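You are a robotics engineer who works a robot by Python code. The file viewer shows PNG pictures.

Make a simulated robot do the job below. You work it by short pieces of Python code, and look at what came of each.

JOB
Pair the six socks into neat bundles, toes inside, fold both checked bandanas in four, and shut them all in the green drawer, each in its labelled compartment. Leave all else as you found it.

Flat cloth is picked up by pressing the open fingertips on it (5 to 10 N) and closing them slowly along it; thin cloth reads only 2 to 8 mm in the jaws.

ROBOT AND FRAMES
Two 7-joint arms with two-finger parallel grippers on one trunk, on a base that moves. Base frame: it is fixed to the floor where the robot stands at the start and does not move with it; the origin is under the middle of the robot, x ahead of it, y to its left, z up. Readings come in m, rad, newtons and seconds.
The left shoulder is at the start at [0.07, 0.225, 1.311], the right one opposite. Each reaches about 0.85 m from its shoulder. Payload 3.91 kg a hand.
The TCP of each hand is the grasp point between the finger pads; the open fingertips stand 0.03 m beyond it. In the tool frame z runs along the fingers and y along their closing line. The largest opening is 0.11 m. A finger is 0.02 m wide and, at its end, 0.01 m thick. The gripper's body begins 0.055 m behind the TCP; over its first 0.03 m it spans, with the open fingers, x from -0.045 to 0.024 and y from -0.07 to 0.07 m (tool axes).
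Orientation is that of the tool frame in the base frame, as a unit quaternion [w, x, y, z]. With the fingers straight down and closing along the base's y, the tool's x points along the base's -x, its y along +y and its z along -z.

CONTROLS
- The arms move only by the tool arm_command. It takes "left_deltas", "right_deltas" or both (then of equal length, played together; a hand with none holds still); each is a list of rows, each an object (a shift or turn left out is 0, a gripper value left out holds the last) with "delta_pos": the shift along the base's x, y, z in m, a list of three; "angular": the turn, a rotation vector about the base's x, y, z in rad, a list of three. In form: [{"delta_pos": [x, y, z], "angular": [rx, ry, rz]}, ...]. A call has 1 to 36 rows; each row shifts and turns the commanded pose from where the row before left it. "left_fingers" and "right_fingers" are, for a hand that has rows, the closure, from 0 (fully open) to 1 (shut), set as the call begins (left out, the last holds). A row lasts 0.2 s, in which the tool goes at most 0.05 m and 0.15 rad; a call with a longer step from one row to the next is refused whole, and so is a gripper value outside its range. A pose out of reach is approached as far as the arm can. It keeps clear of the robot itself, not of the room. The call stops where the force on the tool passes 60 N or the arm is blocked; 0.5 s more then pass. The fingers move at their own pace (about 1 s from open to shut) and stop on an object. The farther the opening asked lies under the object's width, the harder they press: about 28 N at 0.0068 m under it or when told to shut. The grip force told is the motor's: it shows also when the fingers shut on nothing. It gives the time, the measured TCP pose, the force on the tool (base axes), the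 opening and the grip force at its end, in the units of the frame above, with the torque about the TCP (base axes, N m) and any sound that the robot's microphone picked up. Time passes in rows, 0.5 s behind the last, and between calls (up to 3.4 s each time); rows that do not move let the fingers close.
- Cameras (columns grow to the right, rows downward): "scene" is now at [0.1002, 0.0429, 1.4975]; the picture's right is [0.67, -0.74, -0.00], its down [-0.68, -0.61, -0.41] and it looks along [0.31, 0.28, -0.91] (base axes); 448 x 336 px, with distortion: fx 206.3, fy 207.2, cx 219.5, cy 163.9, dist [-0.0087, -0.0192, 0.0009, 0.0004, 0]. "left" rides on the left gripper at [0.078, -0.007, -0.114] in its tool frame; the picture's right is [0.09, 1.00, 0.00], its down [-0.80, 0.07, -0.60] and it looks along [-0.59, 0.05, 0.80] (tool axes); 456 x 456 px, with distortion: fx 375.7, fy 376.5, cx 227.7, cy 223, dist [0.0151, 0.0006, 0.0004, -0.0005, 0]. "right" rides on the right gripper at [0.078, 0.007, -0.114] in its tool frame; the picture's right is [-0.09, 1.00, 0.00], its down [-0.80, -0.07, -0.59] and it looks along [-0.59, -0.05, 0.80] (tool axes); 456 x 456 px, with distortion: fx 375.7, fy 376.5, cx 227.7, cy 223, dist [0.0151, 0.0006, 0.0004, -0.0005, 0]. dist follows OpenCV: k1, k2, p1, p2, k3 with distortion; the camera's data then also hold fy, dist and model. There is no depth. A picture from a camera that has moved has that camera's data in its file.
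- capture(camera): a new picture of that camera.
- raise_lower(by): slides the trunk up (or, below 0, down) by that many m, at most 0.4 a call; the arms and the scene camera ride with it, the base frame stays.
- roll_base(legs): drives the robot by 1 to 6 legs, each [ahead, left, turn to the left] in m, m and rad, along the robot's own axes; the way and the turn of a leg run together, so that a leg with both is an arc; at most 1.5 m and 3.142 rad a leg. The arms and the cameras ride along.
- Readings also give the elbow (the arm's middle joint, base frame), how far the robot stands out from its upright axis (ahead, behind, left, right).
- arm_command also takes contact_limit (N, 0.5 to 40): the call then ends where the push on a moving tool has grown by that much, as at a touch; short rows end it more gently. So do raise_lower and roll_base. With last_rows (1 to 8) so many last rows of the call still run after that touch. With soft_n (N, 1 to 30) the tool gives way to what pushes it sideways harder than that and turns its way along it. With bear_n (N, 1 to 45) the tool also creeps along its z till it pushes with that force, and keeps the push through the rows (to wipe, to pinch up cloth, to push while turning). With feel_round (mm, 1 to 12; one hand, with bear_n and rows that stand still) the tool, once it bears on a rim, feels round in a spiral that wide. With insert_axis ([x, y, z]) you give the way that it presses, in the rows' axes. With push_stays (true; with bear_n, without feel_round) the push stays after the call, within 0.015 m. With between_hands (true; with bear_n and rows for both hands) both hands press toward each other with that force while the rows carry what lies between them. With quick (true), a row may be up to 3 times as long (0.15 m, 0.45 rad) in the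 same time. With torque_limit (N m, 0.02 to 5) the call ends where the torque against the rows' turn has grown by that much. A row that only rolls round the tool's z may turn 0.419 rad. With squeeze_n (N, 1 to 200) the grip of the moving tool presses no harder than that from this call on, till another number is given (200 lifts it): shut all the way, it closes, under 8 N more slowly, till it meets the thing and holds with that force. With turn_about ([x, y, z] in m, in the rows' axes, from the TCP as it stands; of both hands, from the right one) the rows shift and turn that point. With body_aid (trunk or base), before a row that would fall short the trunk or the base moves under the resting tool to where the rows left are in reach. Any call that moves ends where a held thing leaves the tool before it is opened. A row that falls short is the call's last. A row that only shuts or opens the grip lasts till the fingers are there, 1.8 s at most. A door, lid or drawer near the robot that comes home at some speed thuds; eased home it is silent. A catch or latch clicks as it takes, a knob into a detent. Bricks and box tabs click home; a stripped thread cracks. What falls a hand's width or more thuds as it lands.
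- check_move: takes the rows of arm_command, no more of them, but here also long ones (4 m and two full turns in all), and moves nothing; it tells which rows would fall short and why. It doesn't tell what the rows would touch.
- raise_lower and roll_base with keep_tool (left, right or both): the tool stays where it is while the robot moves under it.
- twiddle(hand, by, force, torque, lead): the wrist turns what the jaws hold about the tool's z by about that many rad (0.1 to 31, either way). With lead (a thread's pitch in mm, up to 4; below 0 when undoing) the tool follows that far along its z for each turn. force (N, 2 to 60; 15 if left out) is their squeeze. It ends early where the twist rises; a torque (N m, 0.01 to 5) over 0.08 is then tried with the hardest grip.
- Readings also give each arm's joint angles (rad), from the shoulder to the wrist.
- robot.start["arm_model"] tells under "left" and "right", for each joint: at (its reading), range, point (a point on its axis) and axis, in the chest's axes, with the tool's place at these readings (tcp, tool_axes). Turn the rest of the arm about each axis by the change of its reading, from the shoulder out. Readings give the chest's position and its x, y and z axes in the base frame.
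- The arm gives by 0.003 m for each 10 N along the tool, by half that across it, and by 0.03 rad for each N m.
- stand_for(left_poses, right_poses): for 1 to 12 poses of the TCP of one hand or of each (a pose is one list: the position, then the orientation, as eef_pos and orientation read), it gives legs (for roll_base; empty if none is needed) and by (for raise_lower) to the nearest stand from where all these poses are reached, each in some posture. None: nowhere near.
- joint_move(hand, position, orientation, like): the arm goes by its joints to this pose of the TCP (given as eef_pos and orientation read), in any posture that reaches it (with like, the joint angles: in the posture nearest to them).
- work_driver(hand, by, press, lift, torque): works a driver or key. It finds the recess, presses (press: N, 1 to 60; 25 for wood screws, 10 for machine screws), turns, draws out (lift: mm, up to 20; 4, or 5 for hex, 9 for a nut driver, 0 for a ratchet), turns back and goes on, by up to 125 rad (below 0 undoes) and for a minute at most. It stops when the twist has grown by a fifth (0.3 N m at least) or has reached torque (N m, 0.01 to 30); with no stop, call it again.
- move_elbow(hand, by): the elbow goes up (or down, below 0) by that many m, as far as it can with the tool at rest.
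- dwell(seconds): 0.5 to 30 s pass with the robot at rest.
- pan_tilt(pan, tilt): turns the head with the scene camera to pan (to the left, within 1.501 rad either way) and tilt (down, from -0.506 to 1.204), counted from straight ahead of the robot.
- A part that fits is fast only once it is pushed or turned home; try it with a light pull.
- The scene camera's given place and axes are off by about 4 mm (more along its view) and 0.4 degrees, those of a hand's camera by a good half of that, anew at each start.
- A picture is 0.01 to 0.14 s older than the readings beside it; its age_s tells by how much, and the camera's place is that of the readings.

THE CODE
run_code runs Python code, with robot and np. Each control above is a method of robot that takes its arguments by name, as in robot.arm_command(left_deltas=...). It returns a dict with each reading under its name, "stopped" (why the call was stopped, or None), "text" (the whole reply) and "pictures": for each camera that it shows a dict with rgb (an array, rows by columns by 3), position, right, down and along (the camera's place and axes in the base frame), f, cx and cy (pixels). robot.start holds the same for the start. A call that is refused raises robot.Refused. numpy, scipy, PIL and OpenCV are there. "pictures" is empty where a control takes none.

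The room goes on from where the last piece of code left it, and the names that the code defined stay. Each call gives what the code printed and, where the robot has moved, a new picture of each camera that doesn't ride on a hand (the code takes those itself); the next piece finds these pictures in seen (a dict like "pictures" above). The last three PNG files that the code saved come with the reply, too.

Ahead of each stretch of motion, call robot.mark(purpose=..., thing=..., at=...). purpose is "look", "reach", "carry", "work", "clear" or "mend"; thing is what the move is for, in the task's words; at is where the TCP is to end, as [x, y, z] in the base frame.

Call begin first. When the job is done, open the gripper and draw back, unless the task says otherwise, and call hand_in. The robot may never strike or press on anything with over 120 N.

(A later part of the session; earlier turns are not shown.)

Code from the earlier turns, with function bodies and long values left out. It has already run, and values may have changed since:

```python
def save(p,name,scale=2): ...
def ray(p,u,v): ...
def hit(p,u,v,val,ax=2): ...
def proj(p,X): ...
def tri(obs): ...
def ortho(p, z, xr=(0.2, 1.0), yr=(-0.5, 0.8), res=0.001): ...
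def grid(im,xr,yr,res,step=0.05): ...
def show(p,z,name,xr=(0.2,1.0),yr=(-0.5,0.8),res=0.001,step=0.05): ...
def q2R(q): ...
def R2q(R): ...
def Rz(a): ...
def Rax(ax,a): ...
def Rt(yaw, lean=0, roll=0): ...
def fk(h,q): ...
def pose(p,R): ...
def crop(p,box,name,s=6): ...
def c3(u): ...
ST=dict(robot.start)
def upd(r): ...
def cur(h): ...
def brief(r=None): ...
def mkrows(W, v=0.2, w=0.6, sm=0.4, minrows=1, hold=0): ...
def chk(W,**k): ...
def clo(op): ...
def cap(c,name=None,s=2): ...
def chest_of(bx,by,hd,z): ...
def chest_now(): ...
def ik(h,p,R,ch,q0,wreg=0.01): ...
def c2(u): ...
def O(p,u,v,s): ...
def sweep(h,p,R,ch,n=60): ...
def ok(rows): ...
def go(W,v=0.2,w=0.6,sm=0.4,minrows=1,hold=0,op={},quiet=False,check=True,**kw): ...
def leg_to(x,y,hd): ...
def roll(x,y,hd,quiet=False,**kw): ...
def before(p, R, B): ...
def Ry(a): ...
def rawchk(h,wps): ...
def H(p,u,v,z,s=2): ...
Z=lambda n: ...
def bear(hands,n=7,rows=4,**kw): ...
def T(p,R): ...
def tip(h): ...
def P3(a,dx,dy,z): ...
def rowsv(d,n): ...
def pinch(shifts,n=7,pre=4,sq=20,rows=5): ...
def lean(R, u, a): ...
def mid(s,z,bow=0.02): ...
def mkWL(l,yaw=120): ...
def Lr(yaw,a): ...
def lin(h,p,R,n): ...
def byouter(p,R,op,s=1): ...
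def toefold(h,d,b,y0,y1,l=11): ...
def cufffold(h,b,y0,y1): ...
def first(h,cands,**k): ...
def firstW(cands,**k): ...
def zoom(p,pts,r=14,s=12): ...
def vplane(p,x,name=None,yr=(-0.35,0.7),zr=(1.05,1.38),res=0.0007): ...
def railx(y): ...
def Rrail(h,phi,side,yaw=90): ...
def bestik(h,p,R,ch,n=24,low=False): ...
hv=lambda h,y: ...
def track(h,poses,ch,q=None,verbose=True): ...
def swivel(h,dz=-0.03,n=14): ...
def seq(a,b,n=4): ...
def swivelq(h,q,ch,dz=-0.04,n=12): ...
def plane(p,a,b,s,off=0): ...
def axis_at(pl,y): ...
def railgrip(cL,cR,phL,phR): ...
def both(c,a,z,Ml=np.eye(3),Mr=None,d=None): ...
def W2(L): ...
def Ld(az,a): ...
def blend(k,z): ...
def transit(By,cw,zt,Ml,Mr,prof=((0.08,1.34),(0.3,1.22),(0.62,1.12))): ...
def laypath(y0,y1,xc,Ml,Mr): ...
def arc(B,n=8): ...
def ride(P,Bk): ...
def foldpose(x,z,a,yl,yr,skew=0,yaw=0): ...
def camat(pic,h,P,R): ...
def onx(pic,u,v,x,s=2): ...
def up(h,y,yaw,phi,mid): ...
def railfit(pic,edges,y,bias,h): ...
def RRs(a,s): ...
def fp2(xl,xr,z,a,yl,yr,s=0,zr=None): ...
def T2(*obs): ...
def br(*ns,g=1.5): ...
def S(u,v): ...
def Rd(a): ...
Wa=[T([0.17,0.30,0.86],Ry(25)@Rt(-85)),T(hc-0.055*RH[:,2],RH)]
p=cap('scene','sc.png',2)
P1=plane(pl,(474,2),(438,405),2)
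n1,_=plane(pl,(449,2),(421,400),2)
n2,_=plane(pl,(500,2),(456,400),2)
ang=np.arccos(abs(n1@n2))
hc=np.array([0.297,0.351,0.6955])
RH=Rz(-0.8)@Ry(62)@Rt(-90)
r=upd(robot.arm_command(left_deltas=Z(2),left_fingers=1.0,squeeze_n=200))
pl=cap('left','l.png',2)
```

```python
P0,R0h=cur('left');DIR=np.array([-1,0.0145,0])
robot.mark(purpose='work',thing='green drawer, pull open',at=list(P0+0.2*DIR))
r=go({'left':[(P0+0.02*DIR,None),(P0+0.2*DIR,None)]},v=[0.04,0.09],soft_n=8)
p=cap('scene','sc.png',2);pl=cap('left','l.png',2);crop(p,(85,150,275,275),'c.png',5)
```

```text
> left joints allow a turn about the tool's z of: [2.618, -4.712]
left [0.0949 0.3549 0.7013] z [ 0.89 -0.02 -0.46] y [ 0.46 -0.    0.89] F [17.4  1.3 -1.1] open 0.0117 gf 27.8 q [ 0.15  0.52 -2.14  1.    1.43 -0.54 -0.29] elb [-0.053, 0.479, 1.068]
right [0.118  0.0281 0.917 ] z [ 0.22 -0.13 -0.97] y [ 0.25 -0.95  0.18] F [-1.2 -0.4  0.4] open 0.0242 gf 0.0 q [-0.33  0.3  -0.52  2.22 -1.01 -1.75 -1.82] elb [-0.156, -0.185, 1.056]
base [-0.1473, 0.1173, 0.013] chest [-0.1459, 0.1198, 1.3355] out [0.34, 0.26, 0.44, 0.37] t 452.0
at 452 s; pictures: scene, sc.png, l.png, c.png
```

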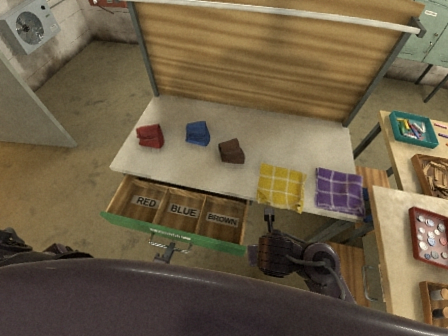

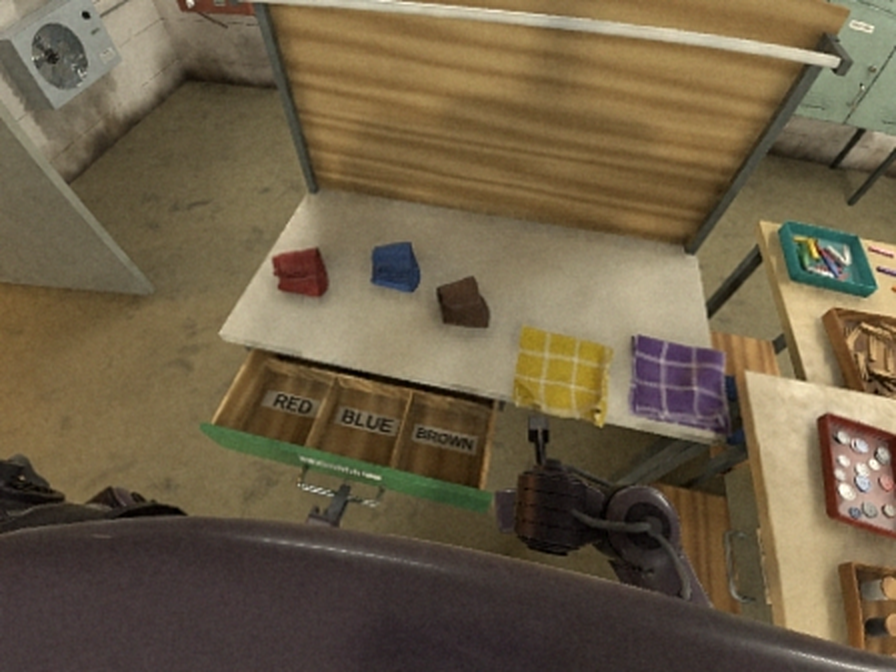

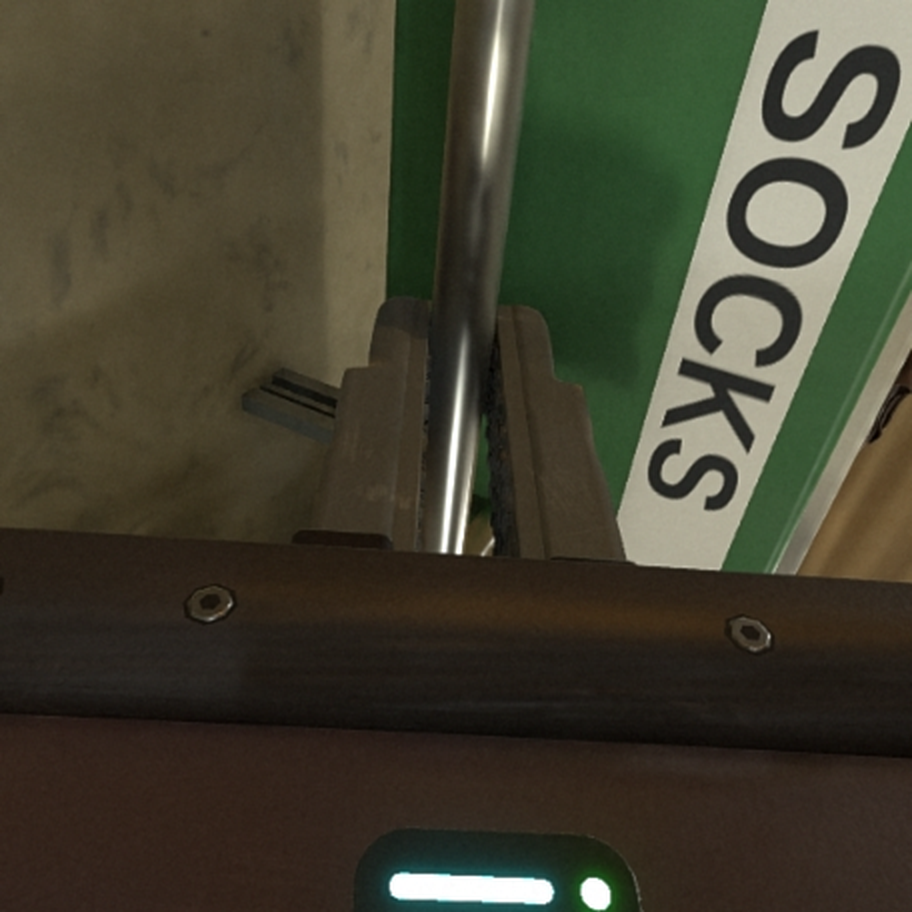

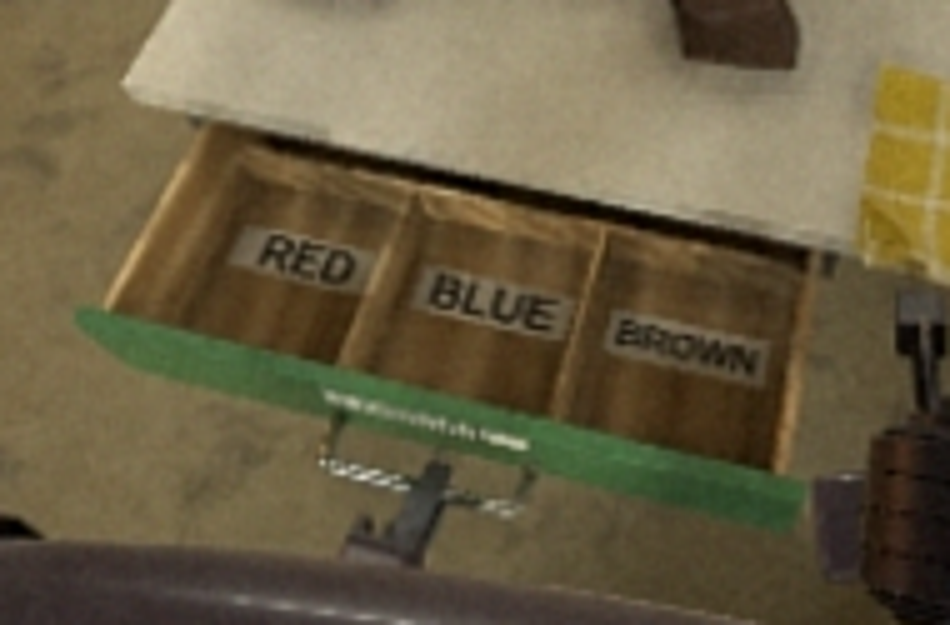

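```python
P1_,_=cur('left')
r=chk({'left':[(P1_+0.23*DIR,None)]},v=0.1)
robot.mark(purpose='work',thing='green drawer, pull open',at=list(P1_+0.2*DIR))
r=go({'left':[(P1_+0.105*DIR,None)]},v=0.08,soft_n=8)
p=cap('scene','sc.png',2);crop(p,(75,150,275,290),'c.png',5)
```

```text
14 rows: every row is in reach
  > left joints allow a turn about the tool's z of: [2.443, -4.887]
left [-0.0099  0.3569  0.7013] z [ 0.89 -0.01 -0.46] y [ 0.46 -0.01  0.89] F [18.3  1.3  0.2] open 0.0117 gf 28.4 q [-0.24  0.48 -1.74  0.9   1.48 -0.18 -0.39] elb [-0.151, 0.466, 1.07]
right [0.1179 0.0279 0.9169] z [ 0.22 -0.13 -0.97] y [ 0.25 -0.95  0.18] F [-1.3 -0.5  0.4] open 0.0242 gf 0.1 q [-0.33  0.3  -0.52  2.22 -1.01 -1.75 -1.83] elb [-0.156, -0.184, 1.056]
base [-0.1473, 0.1173, 0.013] chest [-0.1468, 0.1195, 1.3355] out [0.34, 0.26, 0.42, 0.37] t 454.2
at 454 s; pictures: scene, sc.png, c.png
```

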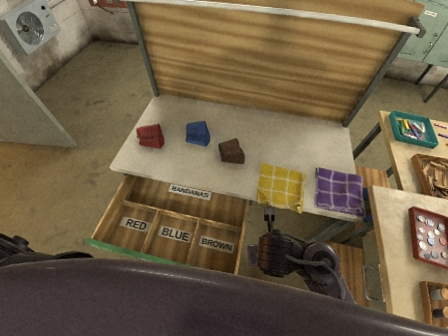

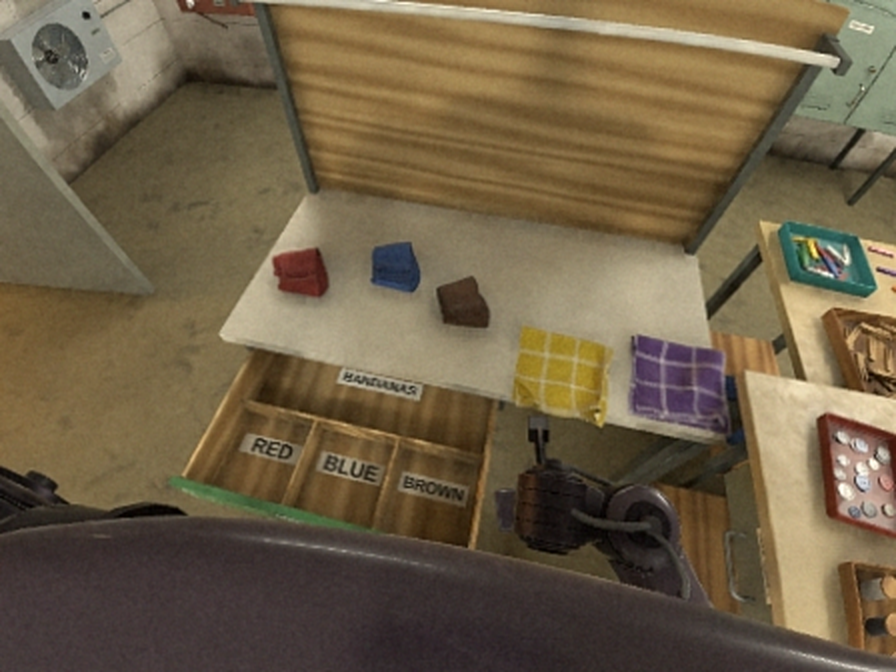

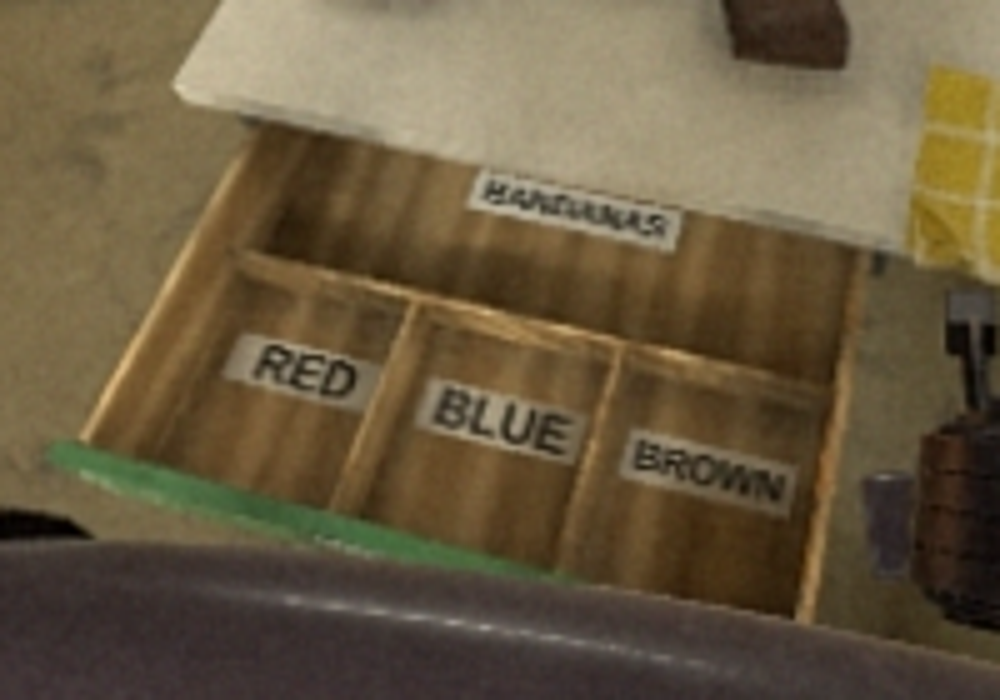

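```python
P1_,_=cur('left')
r=go({'left':[(P1_+0.125*DIR,None)]},v=0.04,contact_limit=14)
p=cap('scene','sc.png',2);crop(p,(65,150,275,290),'c.png',5);print(r['text'][:600])
```

```text
STOPPED: stopped in row 14 (left hand): the force on the tool changed by as much as was asked; the commanded pose now lies on the row's line, as far along as the tool got
  > left joints allow a turn about the tool's z of: [2.618, -5.236]
  > stopped in row 14 (left hand): the force on the tool changed by as much as was asked; the commanded pose now lies on the row's line, as far along as the tool got
left [-0.0999  0.3576  0.7043] z [ 0.9  -0.01 -0.45] y [ 0.45 -0.    0.9 ] F [2.2 1.6 7. ] open 0.0117 gf 27.8 q [-0.58  0.32 -1.19  0.72  1.42  0.34 -0.42] elb [-0.237, 0.419, 1.087]
right [0.1153 0.028  0.9175] z [ 0.23 -0.12 -0.97] y [ 0.26 -0.95  0.18] F [-0.2 -0.5  0.3] open 0.0242 gf 0.1 q [-0.33  0.29 -0.52  2.22 -1.01 -1.76 -1.83] elb [-0.157, -0.183, 1.055]
base [-0.1551, 0.1189, 0.008] chest [-0.1515, 0.1192, 1.3345] out [0.34, 0.26, 0.38, 0.37] t 458.9
clock: 458.9
left_eef_pos: [-0.0999, 0.3576, 0.7043]
left_orientation: [0.373, 0.603, 0.599, 0.371]
left_ft_force: [2.2, 1.6, 7.0]
left_torque: [-0.01, 0.01, -0.04]
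left_opening: 0.0117
left_grip_force: 27.8
left_joint angles: [-0.581, 0.316, -1.192, 0.721, 1.421, 0.342, -0.417]
left_elbow: [-0.237, 0.419, 1.087]
right_eef_pos: [0.1153, 0.028, 0.9175]
right_orientation: [0.078, 0.982, 0.139, 0.105]
right_ft_force: [-0.2, -0.5, 0.3]
right_torque: [-0.05, -0.1, -0.12]
right_opening: 0.0242
right_grip_force: 0.1
right_joint angles: [-0.333, 0.291, -0.515, 2.224, -1.012, -1.756, -1.834]
right_elbo
at 459 s; pictures: scene, sc.png, c.png
```

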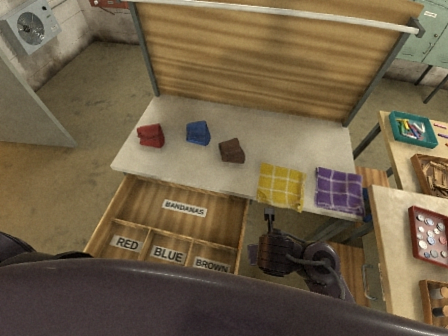

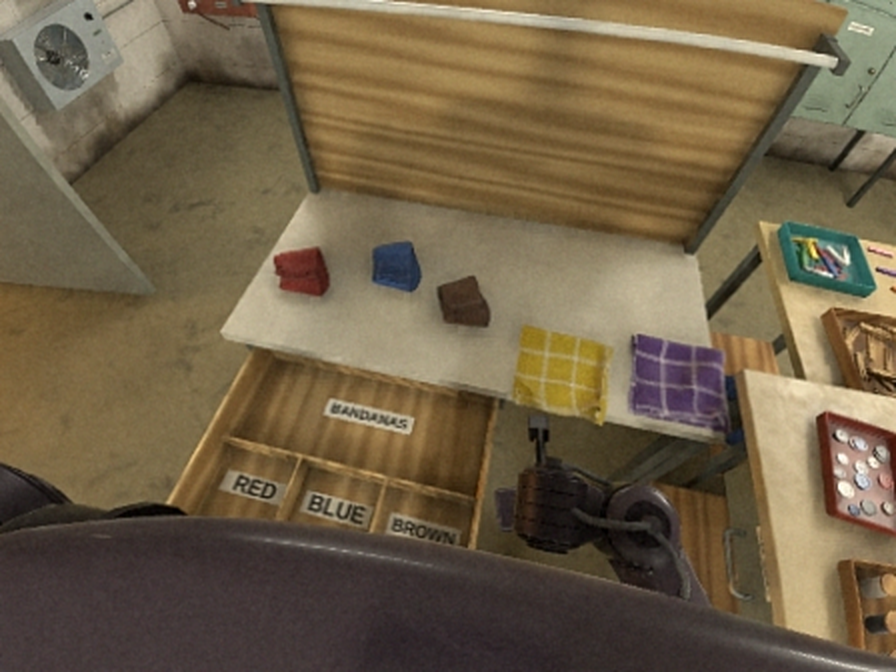

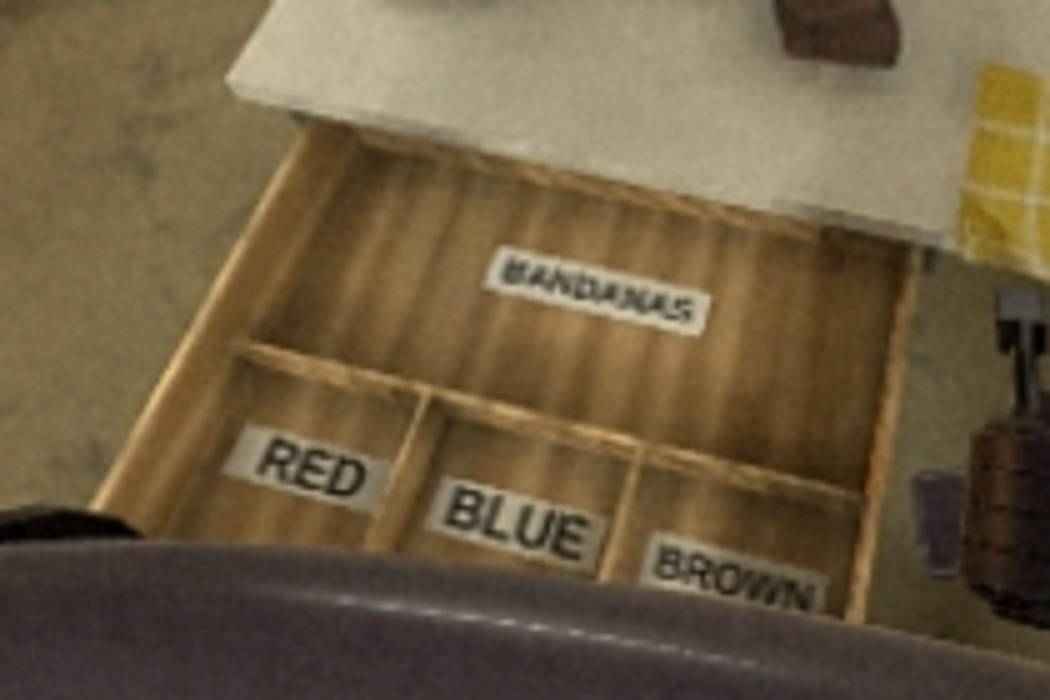

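```python
pr=cap('right','r.png',2);pl=cap('left','l.png',2);br('r.png','l.png');print(r['text'][600:])
```

```text
w: [-0.157, -0.183, 1.055]
left joints allow a turn about the tool's z of: [2.618, -5.236]
trunk travel left (down, up): [-0.83, 0.11]
robot x, y, heading: [-0.1551, 0.1189, 0.008]
stands out: [0.34, 0.26, 0.38, 0.37]
chest position: [-0.1515, 0.1192, 1.3345]
chest axes: [[1.0, 0.0082, 0.0006], [-0.0082, 1.0, -0.0004], [-0.0006, 0.0004, 1.0]]
head pan, tilt: [0.201, 0.977]
stopped in row 14 (left hand): the force on the tool changed by as much as was asked; the commanded pose now lies on the row's line, as far along as the tool got
at 459 s; pictures: r.png, l.png
```

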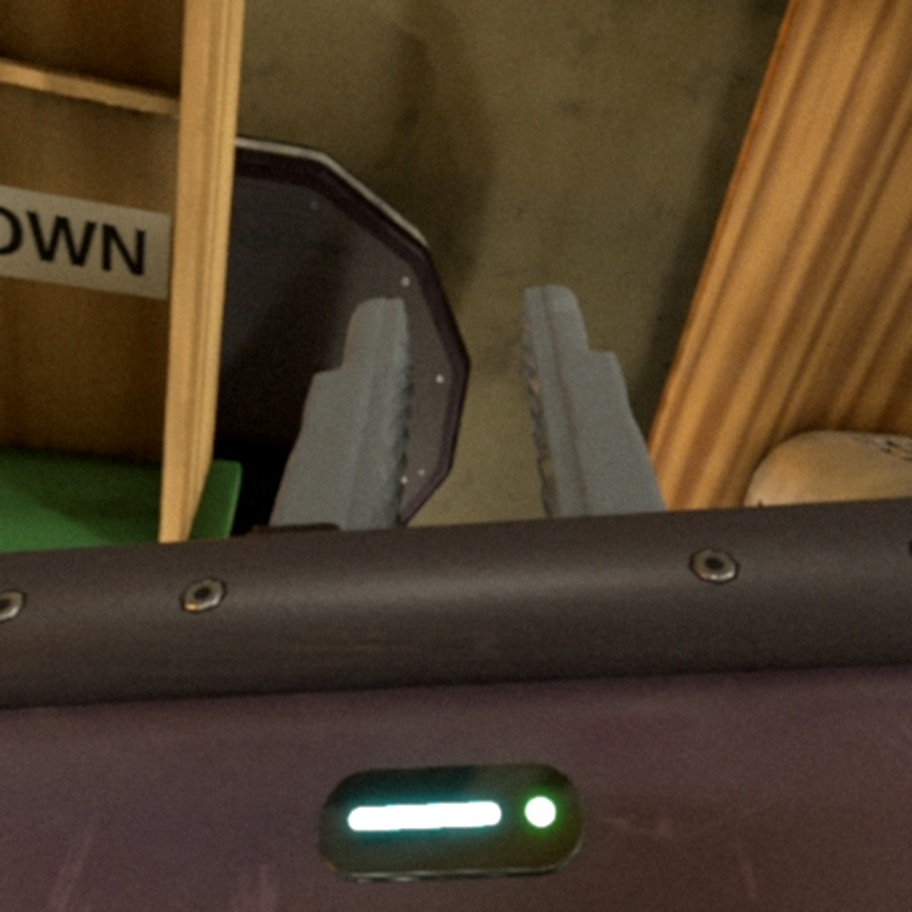

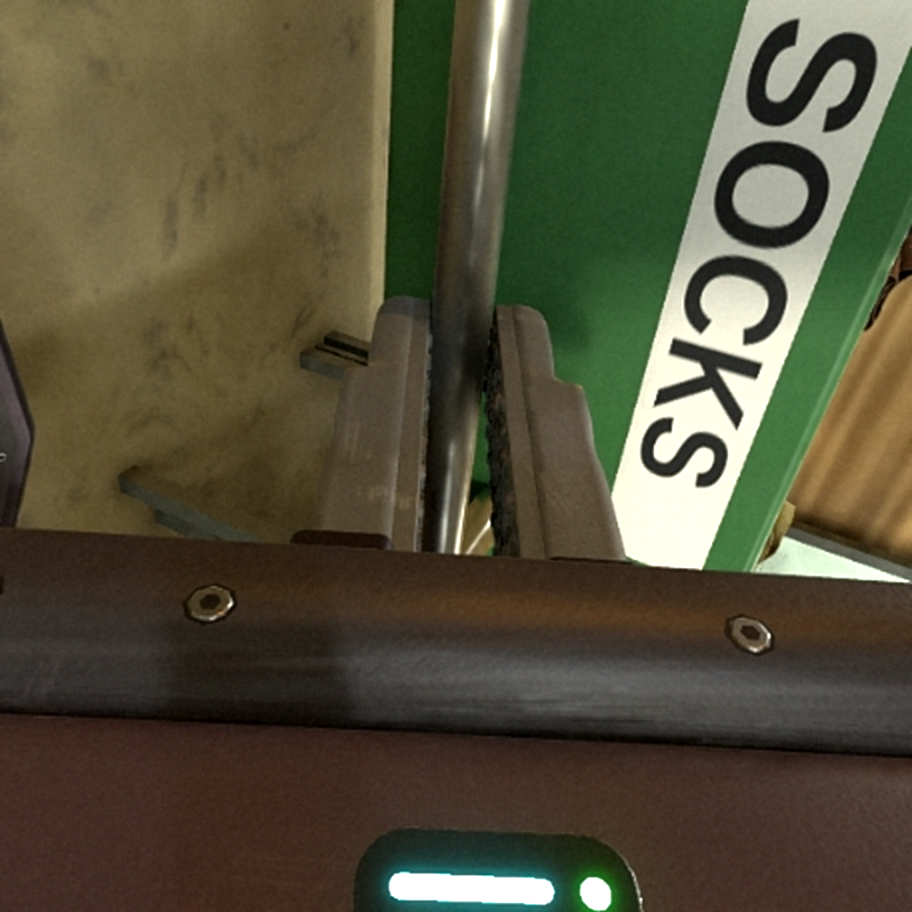

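```python
def SC(u,v,x0=65,y0=150,s=5): return (x0+(u+.5)/s-.5,y0+(v+.5)/s-.5)
def RC(u,v): return (u/2-.25,v/2-.25)
print('label far right',tri([(p,*SC(828,580)),(pr,*RC(168,214))]))
print('divider top at wall',tri([(p,*SC(862,497)),(pr,*RC(178,103))]))
Pw1=plane(pr,(198,5),(174,535),2);
a,b=SC(912,265),SC(858,615);Pw2=plane(p,a,b,1)
A_=np.array([Pw1[0],Pw2[0]]);
for x in(0.0,0.15): print('right wall top',x,np.linalg.solve(A_[:,1:],np.array([Pw1[1],Pw2[1]])-A_[:,0]*x).round(4))
show(p,0.68,'t1.png',xr=(-0.08,0.42),yr=(0.03,0.68),res=0.0007,step=0.05)
show(p,0.73,'t2.png',xr=(-0.08,0.42),yr=(0.03,0.68),res=0.0007,step=0.05)
```

```text
label far right (array([0.0982, 0.121 , 0.6416]), [0.002694455197029668, 0.0026944551970296553])
divider top at wall (array([0.1507, 0.1074, 0.7073]), [0.0030380606577132497, 0.0030380606577132666])
right wall top 0.0 [0.098  0.7668]
right wall top 0.15 [0.0969 0.7601]
at 459 s; pictures: t1.png, t2.png
```

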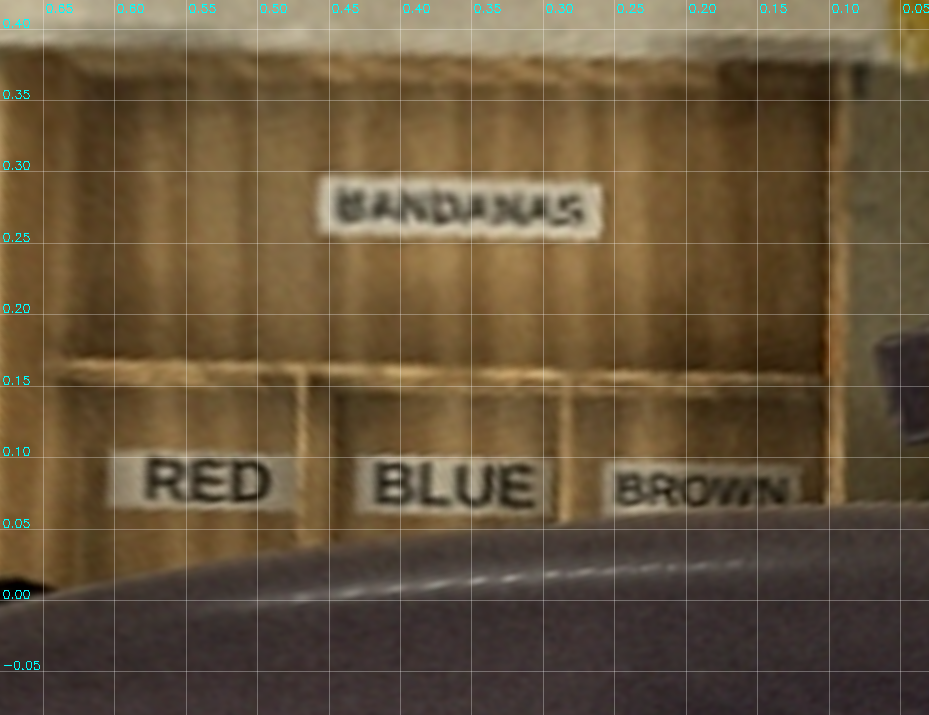

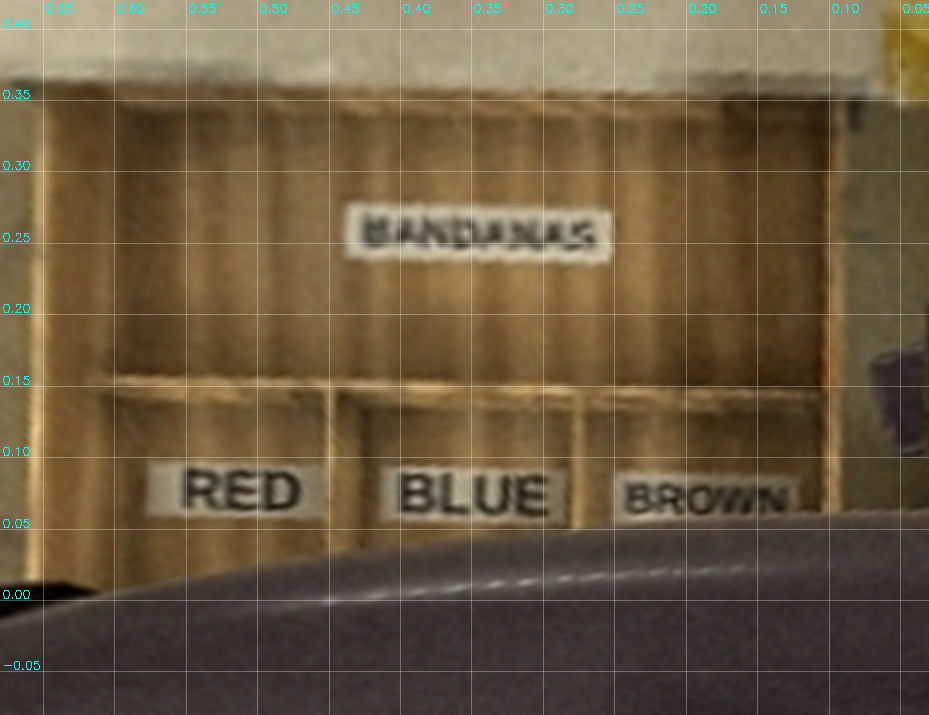

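```python
bx,by,th=ST['robot x, y, heading']
for z in(0.2,0.25,0.3,0.35):
    X=np.array([H(pr,*uv,z)[:2]-[bx,by] for uv in((190,135),(325,158),(428,250),(468,368),(450,468))]);print(z,np.linalg.norm(X,axis=1).round(3),'col foot',[(H(pr,*uv,z)[:2]-[bx,by]).round(3) for uv in((155,443),(290,447))])
for B in[(-0.13,-0.03,0),(-0.10,-0.03,0)]:
 for cz in(1.335,1.28):
  ch=chest_of(*B,cz);print(B,cz)
  for h,P_,yaw in(('left',[0.475,-0.02,0.803],-90),('right',[0.508,-0.25,0.803],90)):
        P,R=T(P_,Rt(yaw));b=bestik(h,P,R,ch,n=8)
        print('  ',h,None if b is None else (round(float(b[0]),2),b[1].round(2),b[2].round(2)))
```

```text
0.2 [0.269 0.274 0.272 0.273 0.278] col foot [array([-0.076,  0.085]), array([-0.067, -0.068])]
0.25 [0.271 0.277 0.271 0.265 0.261] col foot [array([-0.053,  0.076]), array([-0.044, -0.068])]
0.3 [0.273 0.28  0.272 0.258 0.245] col foot [array([-0.029,  0.067]), array([-0.021, -0.067])]
0.35 [0.275 0.283 0.272 0.252 0.231] col foot [array([-0.006,  0.059]), array([ 0.002, -0.067])]
(-0.13, -0.03, 0) 1.335
   left (0.17, array([ 0.89, -0.24, -0.38,  0.3 , -0.42, -1.18, -0.77]), array([0.18, 0.12, 1.17]))
   right (0.45, array([ 0.81,  0.07, -0.1 ,  0.49, -0.41, -1.27, -1.15]), array([ 0.17, -0.27,  1.14]))
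(-0.13, -0.03, 0) 1.28
   left (0.23, array([ 0.91, -0.17, -0.39,  0.48, -0.85, -1.29, -0.36]), array([0.19, 0.14, 1.11]))
   right (0.5, array([ 0.89,  0.14, -0.17,  0.53, -0.95, -1.3 , -0.64]), array([ 0.19, -0.29,  1.11]))
(-0.1, -0.03, 0) 1.335
   left (0.26, array([ 0.81, -0.14, -0.52,  0.5 , -0.81, -1.17, -0.33]), array([0.2 , 0.14, 1.15]))
   right (0.53, array([ 0.69,  0.13, -0.13,  0.69, -0.73, -1.3 , -0.84]), array([ 0.18, -0.29,  1.12]))
(-0.1, -0.03, 0) 1.28
   left (0.27, array([ 0.82, -0.13, -0.42,  0.65, -1.1 , -1.32, -0.1 ]), array([0.2 , 0.15, 1.09]))
   right (0.43, array([ 0.58,  0.03,  0.05,  0.99, -0.5 , -1.58, -1.13]), array([ 0.16, -0.27,  1.04]))
at 459 s; pictures: none, as the robot has not moved
```

```python
for cz in(1.30,1.27):
  ch=chest_of(-0.155,-0.035,-5,cz);print('pick',cz)
  for h,P_,yaw in(('left',[0.475,-0.02,0.803],-90),('right',[0.508,-0.25,0.803],90)):
      for dx,z,a in((0,0.803,0),(-0.06,0.93,10),(-0.14,1.0,20)):
        P,R=T(np.array(P_)+[dx,0,z-0.803],Ry(a)@Rt(yaw));b=bestik(h,P,R,ch,n=6)
        print('  ',h,z,None if b is None else (round(float(b[0]),2),b[1].round(2),b[2].round(2)))
  ch=chest_of(-0.24,0.355,0,cz);print('lay',cz)
  for h,y,yaw in(('left',0.475,-90),('right',0.24,90)):
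      for x,z,a in((0.18,0.95,20),(0.19,0.84,22),(0.25,0.75,35),(0.31,0.69,45)):
        P,R=T([x,y,z],Ry(a)@Rt(yaw));b=bestik(h,P,R,ch,n=6)
        print('  ',h,z,None if b is None else (round(float(b[0]),2),b[1].round(2),b[2].round(2)))
```

```text
pick 1.3
   left 0.803 (0.3, array([ 0.93, -0.1 , -0.36,  0.4 , -0.74, -1.23, -0.48]), array([0.18, 0.12, 1.14]))
   left 0.93 (0.22, array([ 0.42, -0.08, -0.38,  1.52,  0.03, -1.78, -1.13]), array([0.07, 0.14, 1.04]))
   left 1.0 (0.09, array([ 0.25,  0.06, -0.53,  2.01, -0.06, -1.91, -0.89]), array([0.03, 0.18, 1.01]))
   right 0.803 None
   right 0.93 (0.28, array([ 0.51, -0.05, -0.13,  1.39,  0.1 , -1.73, -1.61]), array([ 0.06, -0.26,  1.05]))
   right 1.0 (0.16, array([ 0.24,  0.04, -0.19,  1.95,  0.16, -1.85, -1.62]), array([-0.01, -0.28,  1.01]))
lay 1.3
   left 0.95 (0.26, array([-0.12,  0.2 , -0.4 ,  2.25, -0.05, -1.75, -1.07]), array([-0.18,  0.63,  1.01]))
   left 0.84 (0.51, array([-0.14,  0.36, -0.46,  2.01, -0.31, -1.38, -0.69]), array([-0.19,  0.68,  1.02]))
   left 0.75 (0.88, array([ 0.73,  0.68, -1.63,  1.64, -0.15, -0.94,  0.17]), array([-0.  ,  0.75,  1.12]))
   left 0.69 (0.87, array([ 0.64,  0.47, -1.67,  1.2 ,  0.25, -0.73, -0.08]), array([-0.  ,  0.7 ,  1.08]))
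   right 0.95 (0.25, array([-0.1 ,  0.21, -0.42,  2.25, -0.04, -1.76, -1.06]), array([-0.18,  0.08,  1.  ]))
   right 0.84 (0.51, array([-0.12,  0.36, -0.48,  2.01, -0.29, -1.39, -0.7 ]), array([-0.18,  0.03,  1.02]))
   right 0.75 (0.88, array([ 0.74,  0.67, -1.63,  1.63, -0.15, -0.95,  0.17]), array([-0.  , -0.04,  1.12]))
   right 0.69 (0.86, array([ 0.65,  0.46, -1.68,  1.2 ,  0.25, -0.74, -0.07]), array([0.  , 0.01, 1.08]))
pick 1.27
   left 0.803 (0.32, array([ 0.93, -0.08, -0.33,  0.48, -0.91, -1.3 , -0.33]), array([0.19, 0.13, 1.11]))
   left 0.93 (0.15, array([ 0.46, -0.07, -0.4 ,  1.56,  0.11, -1.86, -1.19]), array([0.08, 0.14, 1.01]))
   left 1.0 (0.01, array([ 0.32,  0.05, -0.55,  2.03,  0.01, -2.  , -0.95]), array([0.05, 0.18, 0.99]))
   right 0.803 (0.27, array([ 1.01, -0.07, -0.09,  0.31, -0.16, -1.32, -1.4 ]), array([ 0.16, -0.27,  1.13]))
   right 0.93 (0.21, array([ 0.54, -0.07, -0.06,  1.43, -0.15, -1.8 , -1.43]), array([ 0.07, -0.26,  1.02]))
   right 1.0 (0.08, array([ 0.29, -0.11, -0.03,  1.97, -0.24, -1.93, -1.4 ]), array([ 0.01, -0.24,  0.99]))
lay 1.27
   left 0.95 (0.16, array([-0.04,  0.24, -0.46,  2.3 ,  0.12, -1.85, -1.17]), array([-0.16,  0.64,  0.98]))
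   left 0.84 (0.46, array([-0.12,  0.26, -0.32,  2.05, -0.75, -1.47, -0.42]), array([-0.18,  0.65,  0.98]))
   left 0.75 (0.78, array([ 0.74,  0.73, -1.57,  1.73, -0.25, -0.99,  0.21]), array([-0.01,  0.77,  1.1 ]))
   left 0.69 (0.94, array([ 0.61,  0.54, -1.57,  1.34,  0.25, -0.78, -0.18]), array([-0.01,  0.72,  1.05]))
   right 0.95 (0.15, array([-0.02,  0.25, -0.48,  2.29,  0.12, -1.85, -1.15]), array([-0.15,  0.07,  0.98]))
   right 0.84 (0.49, array([-0.07,  0.24, -0.31,  2.03, -0.98, -1.48, -0.21]), array([-0.17,  0.06,  0.98]))
   right 0.75 (0.79, array([ 0.75,  0.72, -1.57,  1.73, -0.26, -1.  ,  0.21]), array([-0.  , -0.05,  1.09]))
   right 0.69 (0.93, array([ 0.61,  0.53, -1.57,  1.33,  0.25, -0.79, -0.18]), array([-0.01, -0.  ,  1.05]))
at 459 s; pictures: none, as the robot has not moved
```

```python
tl=tip('left');RH=cur('left')[1]
Wl=[T(tl-0.001*RH[:,2],RH),T(tl-0.045*RH[:,2],RH),T([-0.10,0.385,0.82],Ry(45)@Rt(-90)),T([0.06,0.38,0.90],Ry(25)@Rt(-90)),T([0.20,0.36,0.95],Ry(12)@Rt(-90))]
Wr=[(None,None),(None,None),T([0.15,0.0,0.90],Ry(12)@Rt(165)),T([0.22,-0.06,0.93],Ry(12)@Rt(120)),T([0.27,-0.09,0.95],Ry(10)@Rt(90))]
r=chk({'left':Wl,'right':Wr},v=[0.002,0.08,0.2,0.2,0.2])
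```

```text
23 rows: left hand would fall short: row 18, 19, 20, 21 (row 18: joint 4 at its end (1 is at the shoulder); short by 0.011 m and 0.017 rad; another posture of the arm reaches the last pose; with body_aid the robot looks for a place from which the rows are in reach)
at 459 s; pictures: scene
```

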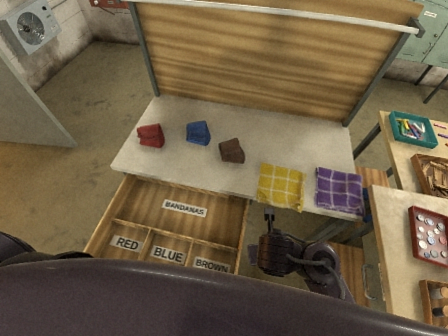

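```python
def WL(y,z): return [T(tl-0.001*RH[:,2],RH),T(tl-0.045*RH[:,2],RH),T([-0.10,y,0.815],Ry(48)@Rt(-90)),T([0.08,y,z],Ry(25)@Rt(-90)),T([0.235,0.36,0.93],Ry(10)@Rt(-90))]
robot.mark(purpose='clear',thing='green drawer handle',at=[0.23,0.36,0.96])
r=firstW([{'left':WL(y,z),'right':Wr} for y,z in((0.385,0.84),(0.42,0.83))],v=[0.002,0.08,0.2,0.2,0.2],op={'left':0.04,'right':0.055})
p=cap('scene','sc.png',2);pl=cap('left','l.png',2);pr=cap('right','r.png',2)
```

```text
> left joints allow a turn about the tool's z of: [3.84, -2.094]
  > right joints allow a turn about the tool's z of: [0.873, -0.349]
left [0.2319 0.3601 0.9554] z [ 0.15 -0.01 -0.99] y [ 0.99 -0.01  0.15] F [-0.7  1.1 -1. ] open 0.0398 gf 0.0 q [ 0.7   1.07 -0.99  2.09 -1.45 -0.55  0.83] elb [0.028, 0.6, 1.22]
right [ 0.2673 -0.0901  0.9789] z [ 0.17  0.   -0.99] y [-0.99  0.01 -0.17] F [-1.2 -0.8  0.4] open 0.0551 gf 0.0 q [-0.14 -0.13  0.09  2.14 -0.36 -1.84 -1.34] elb [-0.1, -0.069, 1.037]
base [-0.1487, 0.1146, 0.007] chest [-0.1463, 0.1199, 1.3346] out [0.46, 0.26, 0.56, 0.32] t 465.8
at 466 s; pictures: scene, sc.png, l.png, r.png
```

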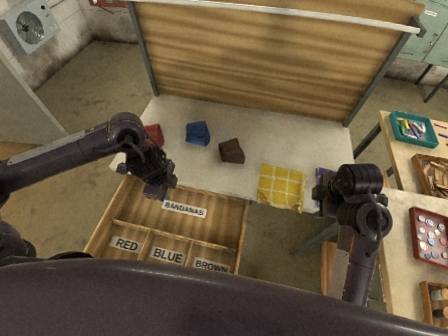

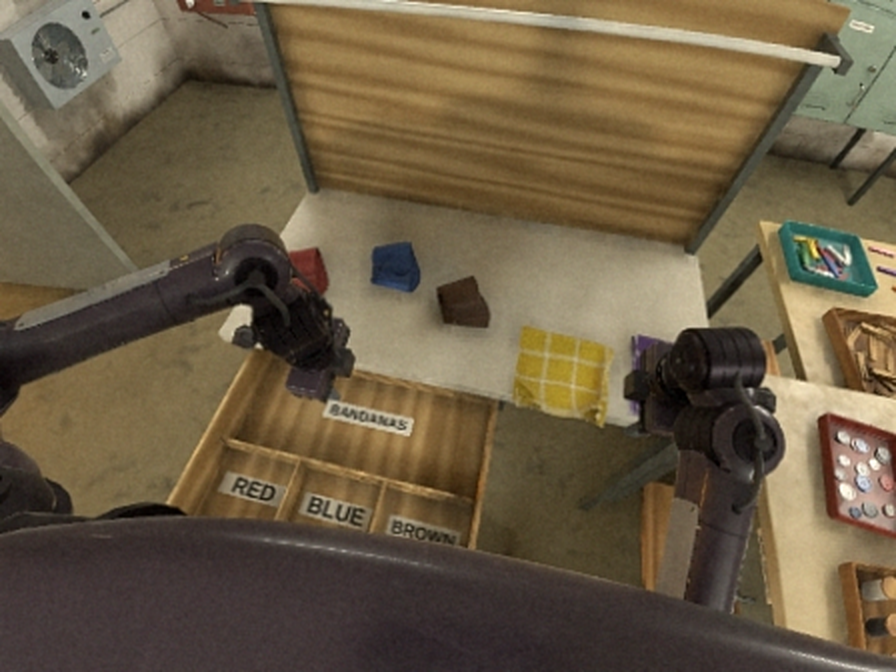

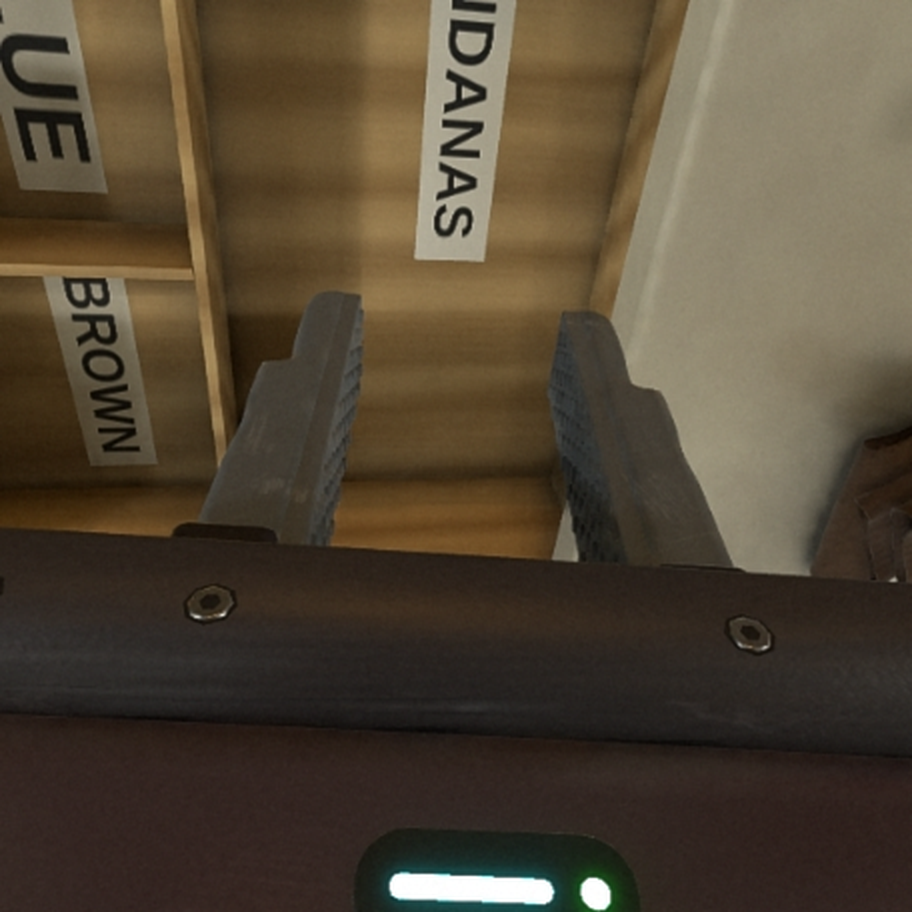

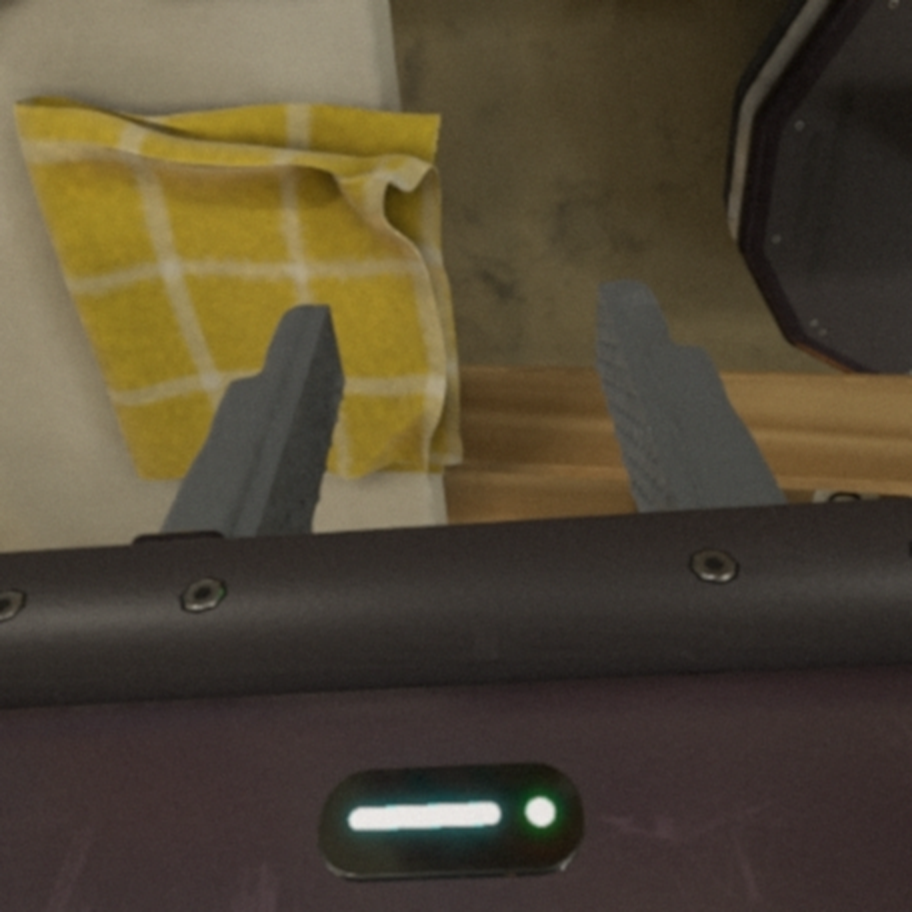

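```python
pd1,ps1=pl,p
print('label near right',T2((pl,(415,260)),(p,(410,435))))
print('label far right',T2((pl,(485,262)),(p,(415,420))))
print('BLUE far right',T2((pl,(107,193)),(p,(369,508))))
print('div cross',T2((pl,(196,274)),(p,(387,480))))
for z in(0.67,0.675,0.68): print(z,'back wall foot',[H(pl,*uv,z).round(3) for uv in((655,5),(590,300))],'div foot',[H(pl,*uv,z).round(3) for uv in((197,5),(236,400))],'right wall foot',H(pl,450,479,z).round(3),'div2 foot',H(pl,100,222,z).round(3))
for z in(0.71,0.72): print(z,'div top',[H(pl,*uv,z).round(3) for uv in((168,5),(196,274),(221,455),(5,270))])
print('table edge',[H(pl,*uv,0.80).round(3) for uv in((722,5),(632,350))],[H(pl,*uv,0.77).round(3) for uv in((690,5),(612,310))])
```

```text
label near right (array([0.261 , 0.2615, 0.659 ]), array([0.0006, 0.0006]))
label far right (array([0.3011, 0.2593, 0.6533]), array([0.002, 0.002]))
BLUE far right (array([0.1016, 0.3008, 0.6702]), array([0.0024, 0.0024]))
div cross (array([0.1483, 0.2757, 0.712 ]), array([0.0008, 0.0008]))
0.67 back wall foot [array([0.369, 0.397, 0.67 ]), array([0.366, 0.242, 0.67 ])] div foot [array([0.157, 0.384, 0.67 ]), array([0.153, 0.175, 0.67 ])] right wall foot [0.291 0.106 0.67 ] div2 foot [0.097 0.284 0.67 ]
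0.675 back wall foot [array([0.367, 0.397, 0.675]), array([0.364, 0.245, 0.675])] div foot [array([0.158, 0.384, 0.675]), array([0.154, 0.178, 0.675])] right wall foot [0.29  0.11  0.675] div2 foot [0.099 0.286 0.675]
0.68 back wall foot [array([0.365, 0.398, 0.68 ]), array([0.362, 0.247, 0.68 ])] div foot [array([0.158, 0.385, 0.68 ]), array([0.155, 0.181, 0.68 ])] right wall foot [0.289 0.114 0.68 ] div2 foot [0.1   0.288 0.68 ]
0.71 div top [array([0.151, 0.389, 0.71 ]), array([0.147, 0.275, 0.71 ]), array([0.147, 0.164, 0.71 ]), array([0.063, 0.276, 0.71 ])]
0.72 div top [array([0.153, 0.39 , 0.72 ]), array([0.149, 0.28 , 0.72 ]), array([0.149, 0.171, 0.72 ]), array([0.067, 0.281, 0.72 ])]
table edge [array([0.339, 0.412, 0.8  ]), array([0.338, 0.284, 0.8  ])] [array([0.341, 0.408, 0.77 ]), array([0.338, 0.287, 0.77 ])]
at 466 s; pictures: none, as the robot has not moved
```

```python
ps=cap('scene','s.png',2)
pl=cap('left','l.png',2)
pr=cap('right','r.png',2)
print(ST.keys())
```

```text
dict_keys(['stopped', 'text', 'clock', 'left_eef_pos', 'left_orientation', 'left_ft_force', 'left_torque', 'left_opening', 'left_grip_force', 'left_joint angles', 'left_elbow', 'right_eef_pos', 'right_orientation', 'right_ft_force', 'right_torque', 'right_opening', 'right_grip_force', 'right_joint angles', 'right_elbow', 'trunk travel left (down, up)', 'robot x, y, heading', 'stands out', 'chest position', 'chest axes', 'head pan, tilt', 'pictures', 'arm_model', 'left hand out of reach, approached as far as the arm can', "left joints allow a turn about the tool's z of", "right joints allow a turn about the tool's z of", 'left_mean force', 'right_mean force', 'stopped in row 14 (left hand)'])
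at 466 s; pictures: s.png, l.png, r.png
```

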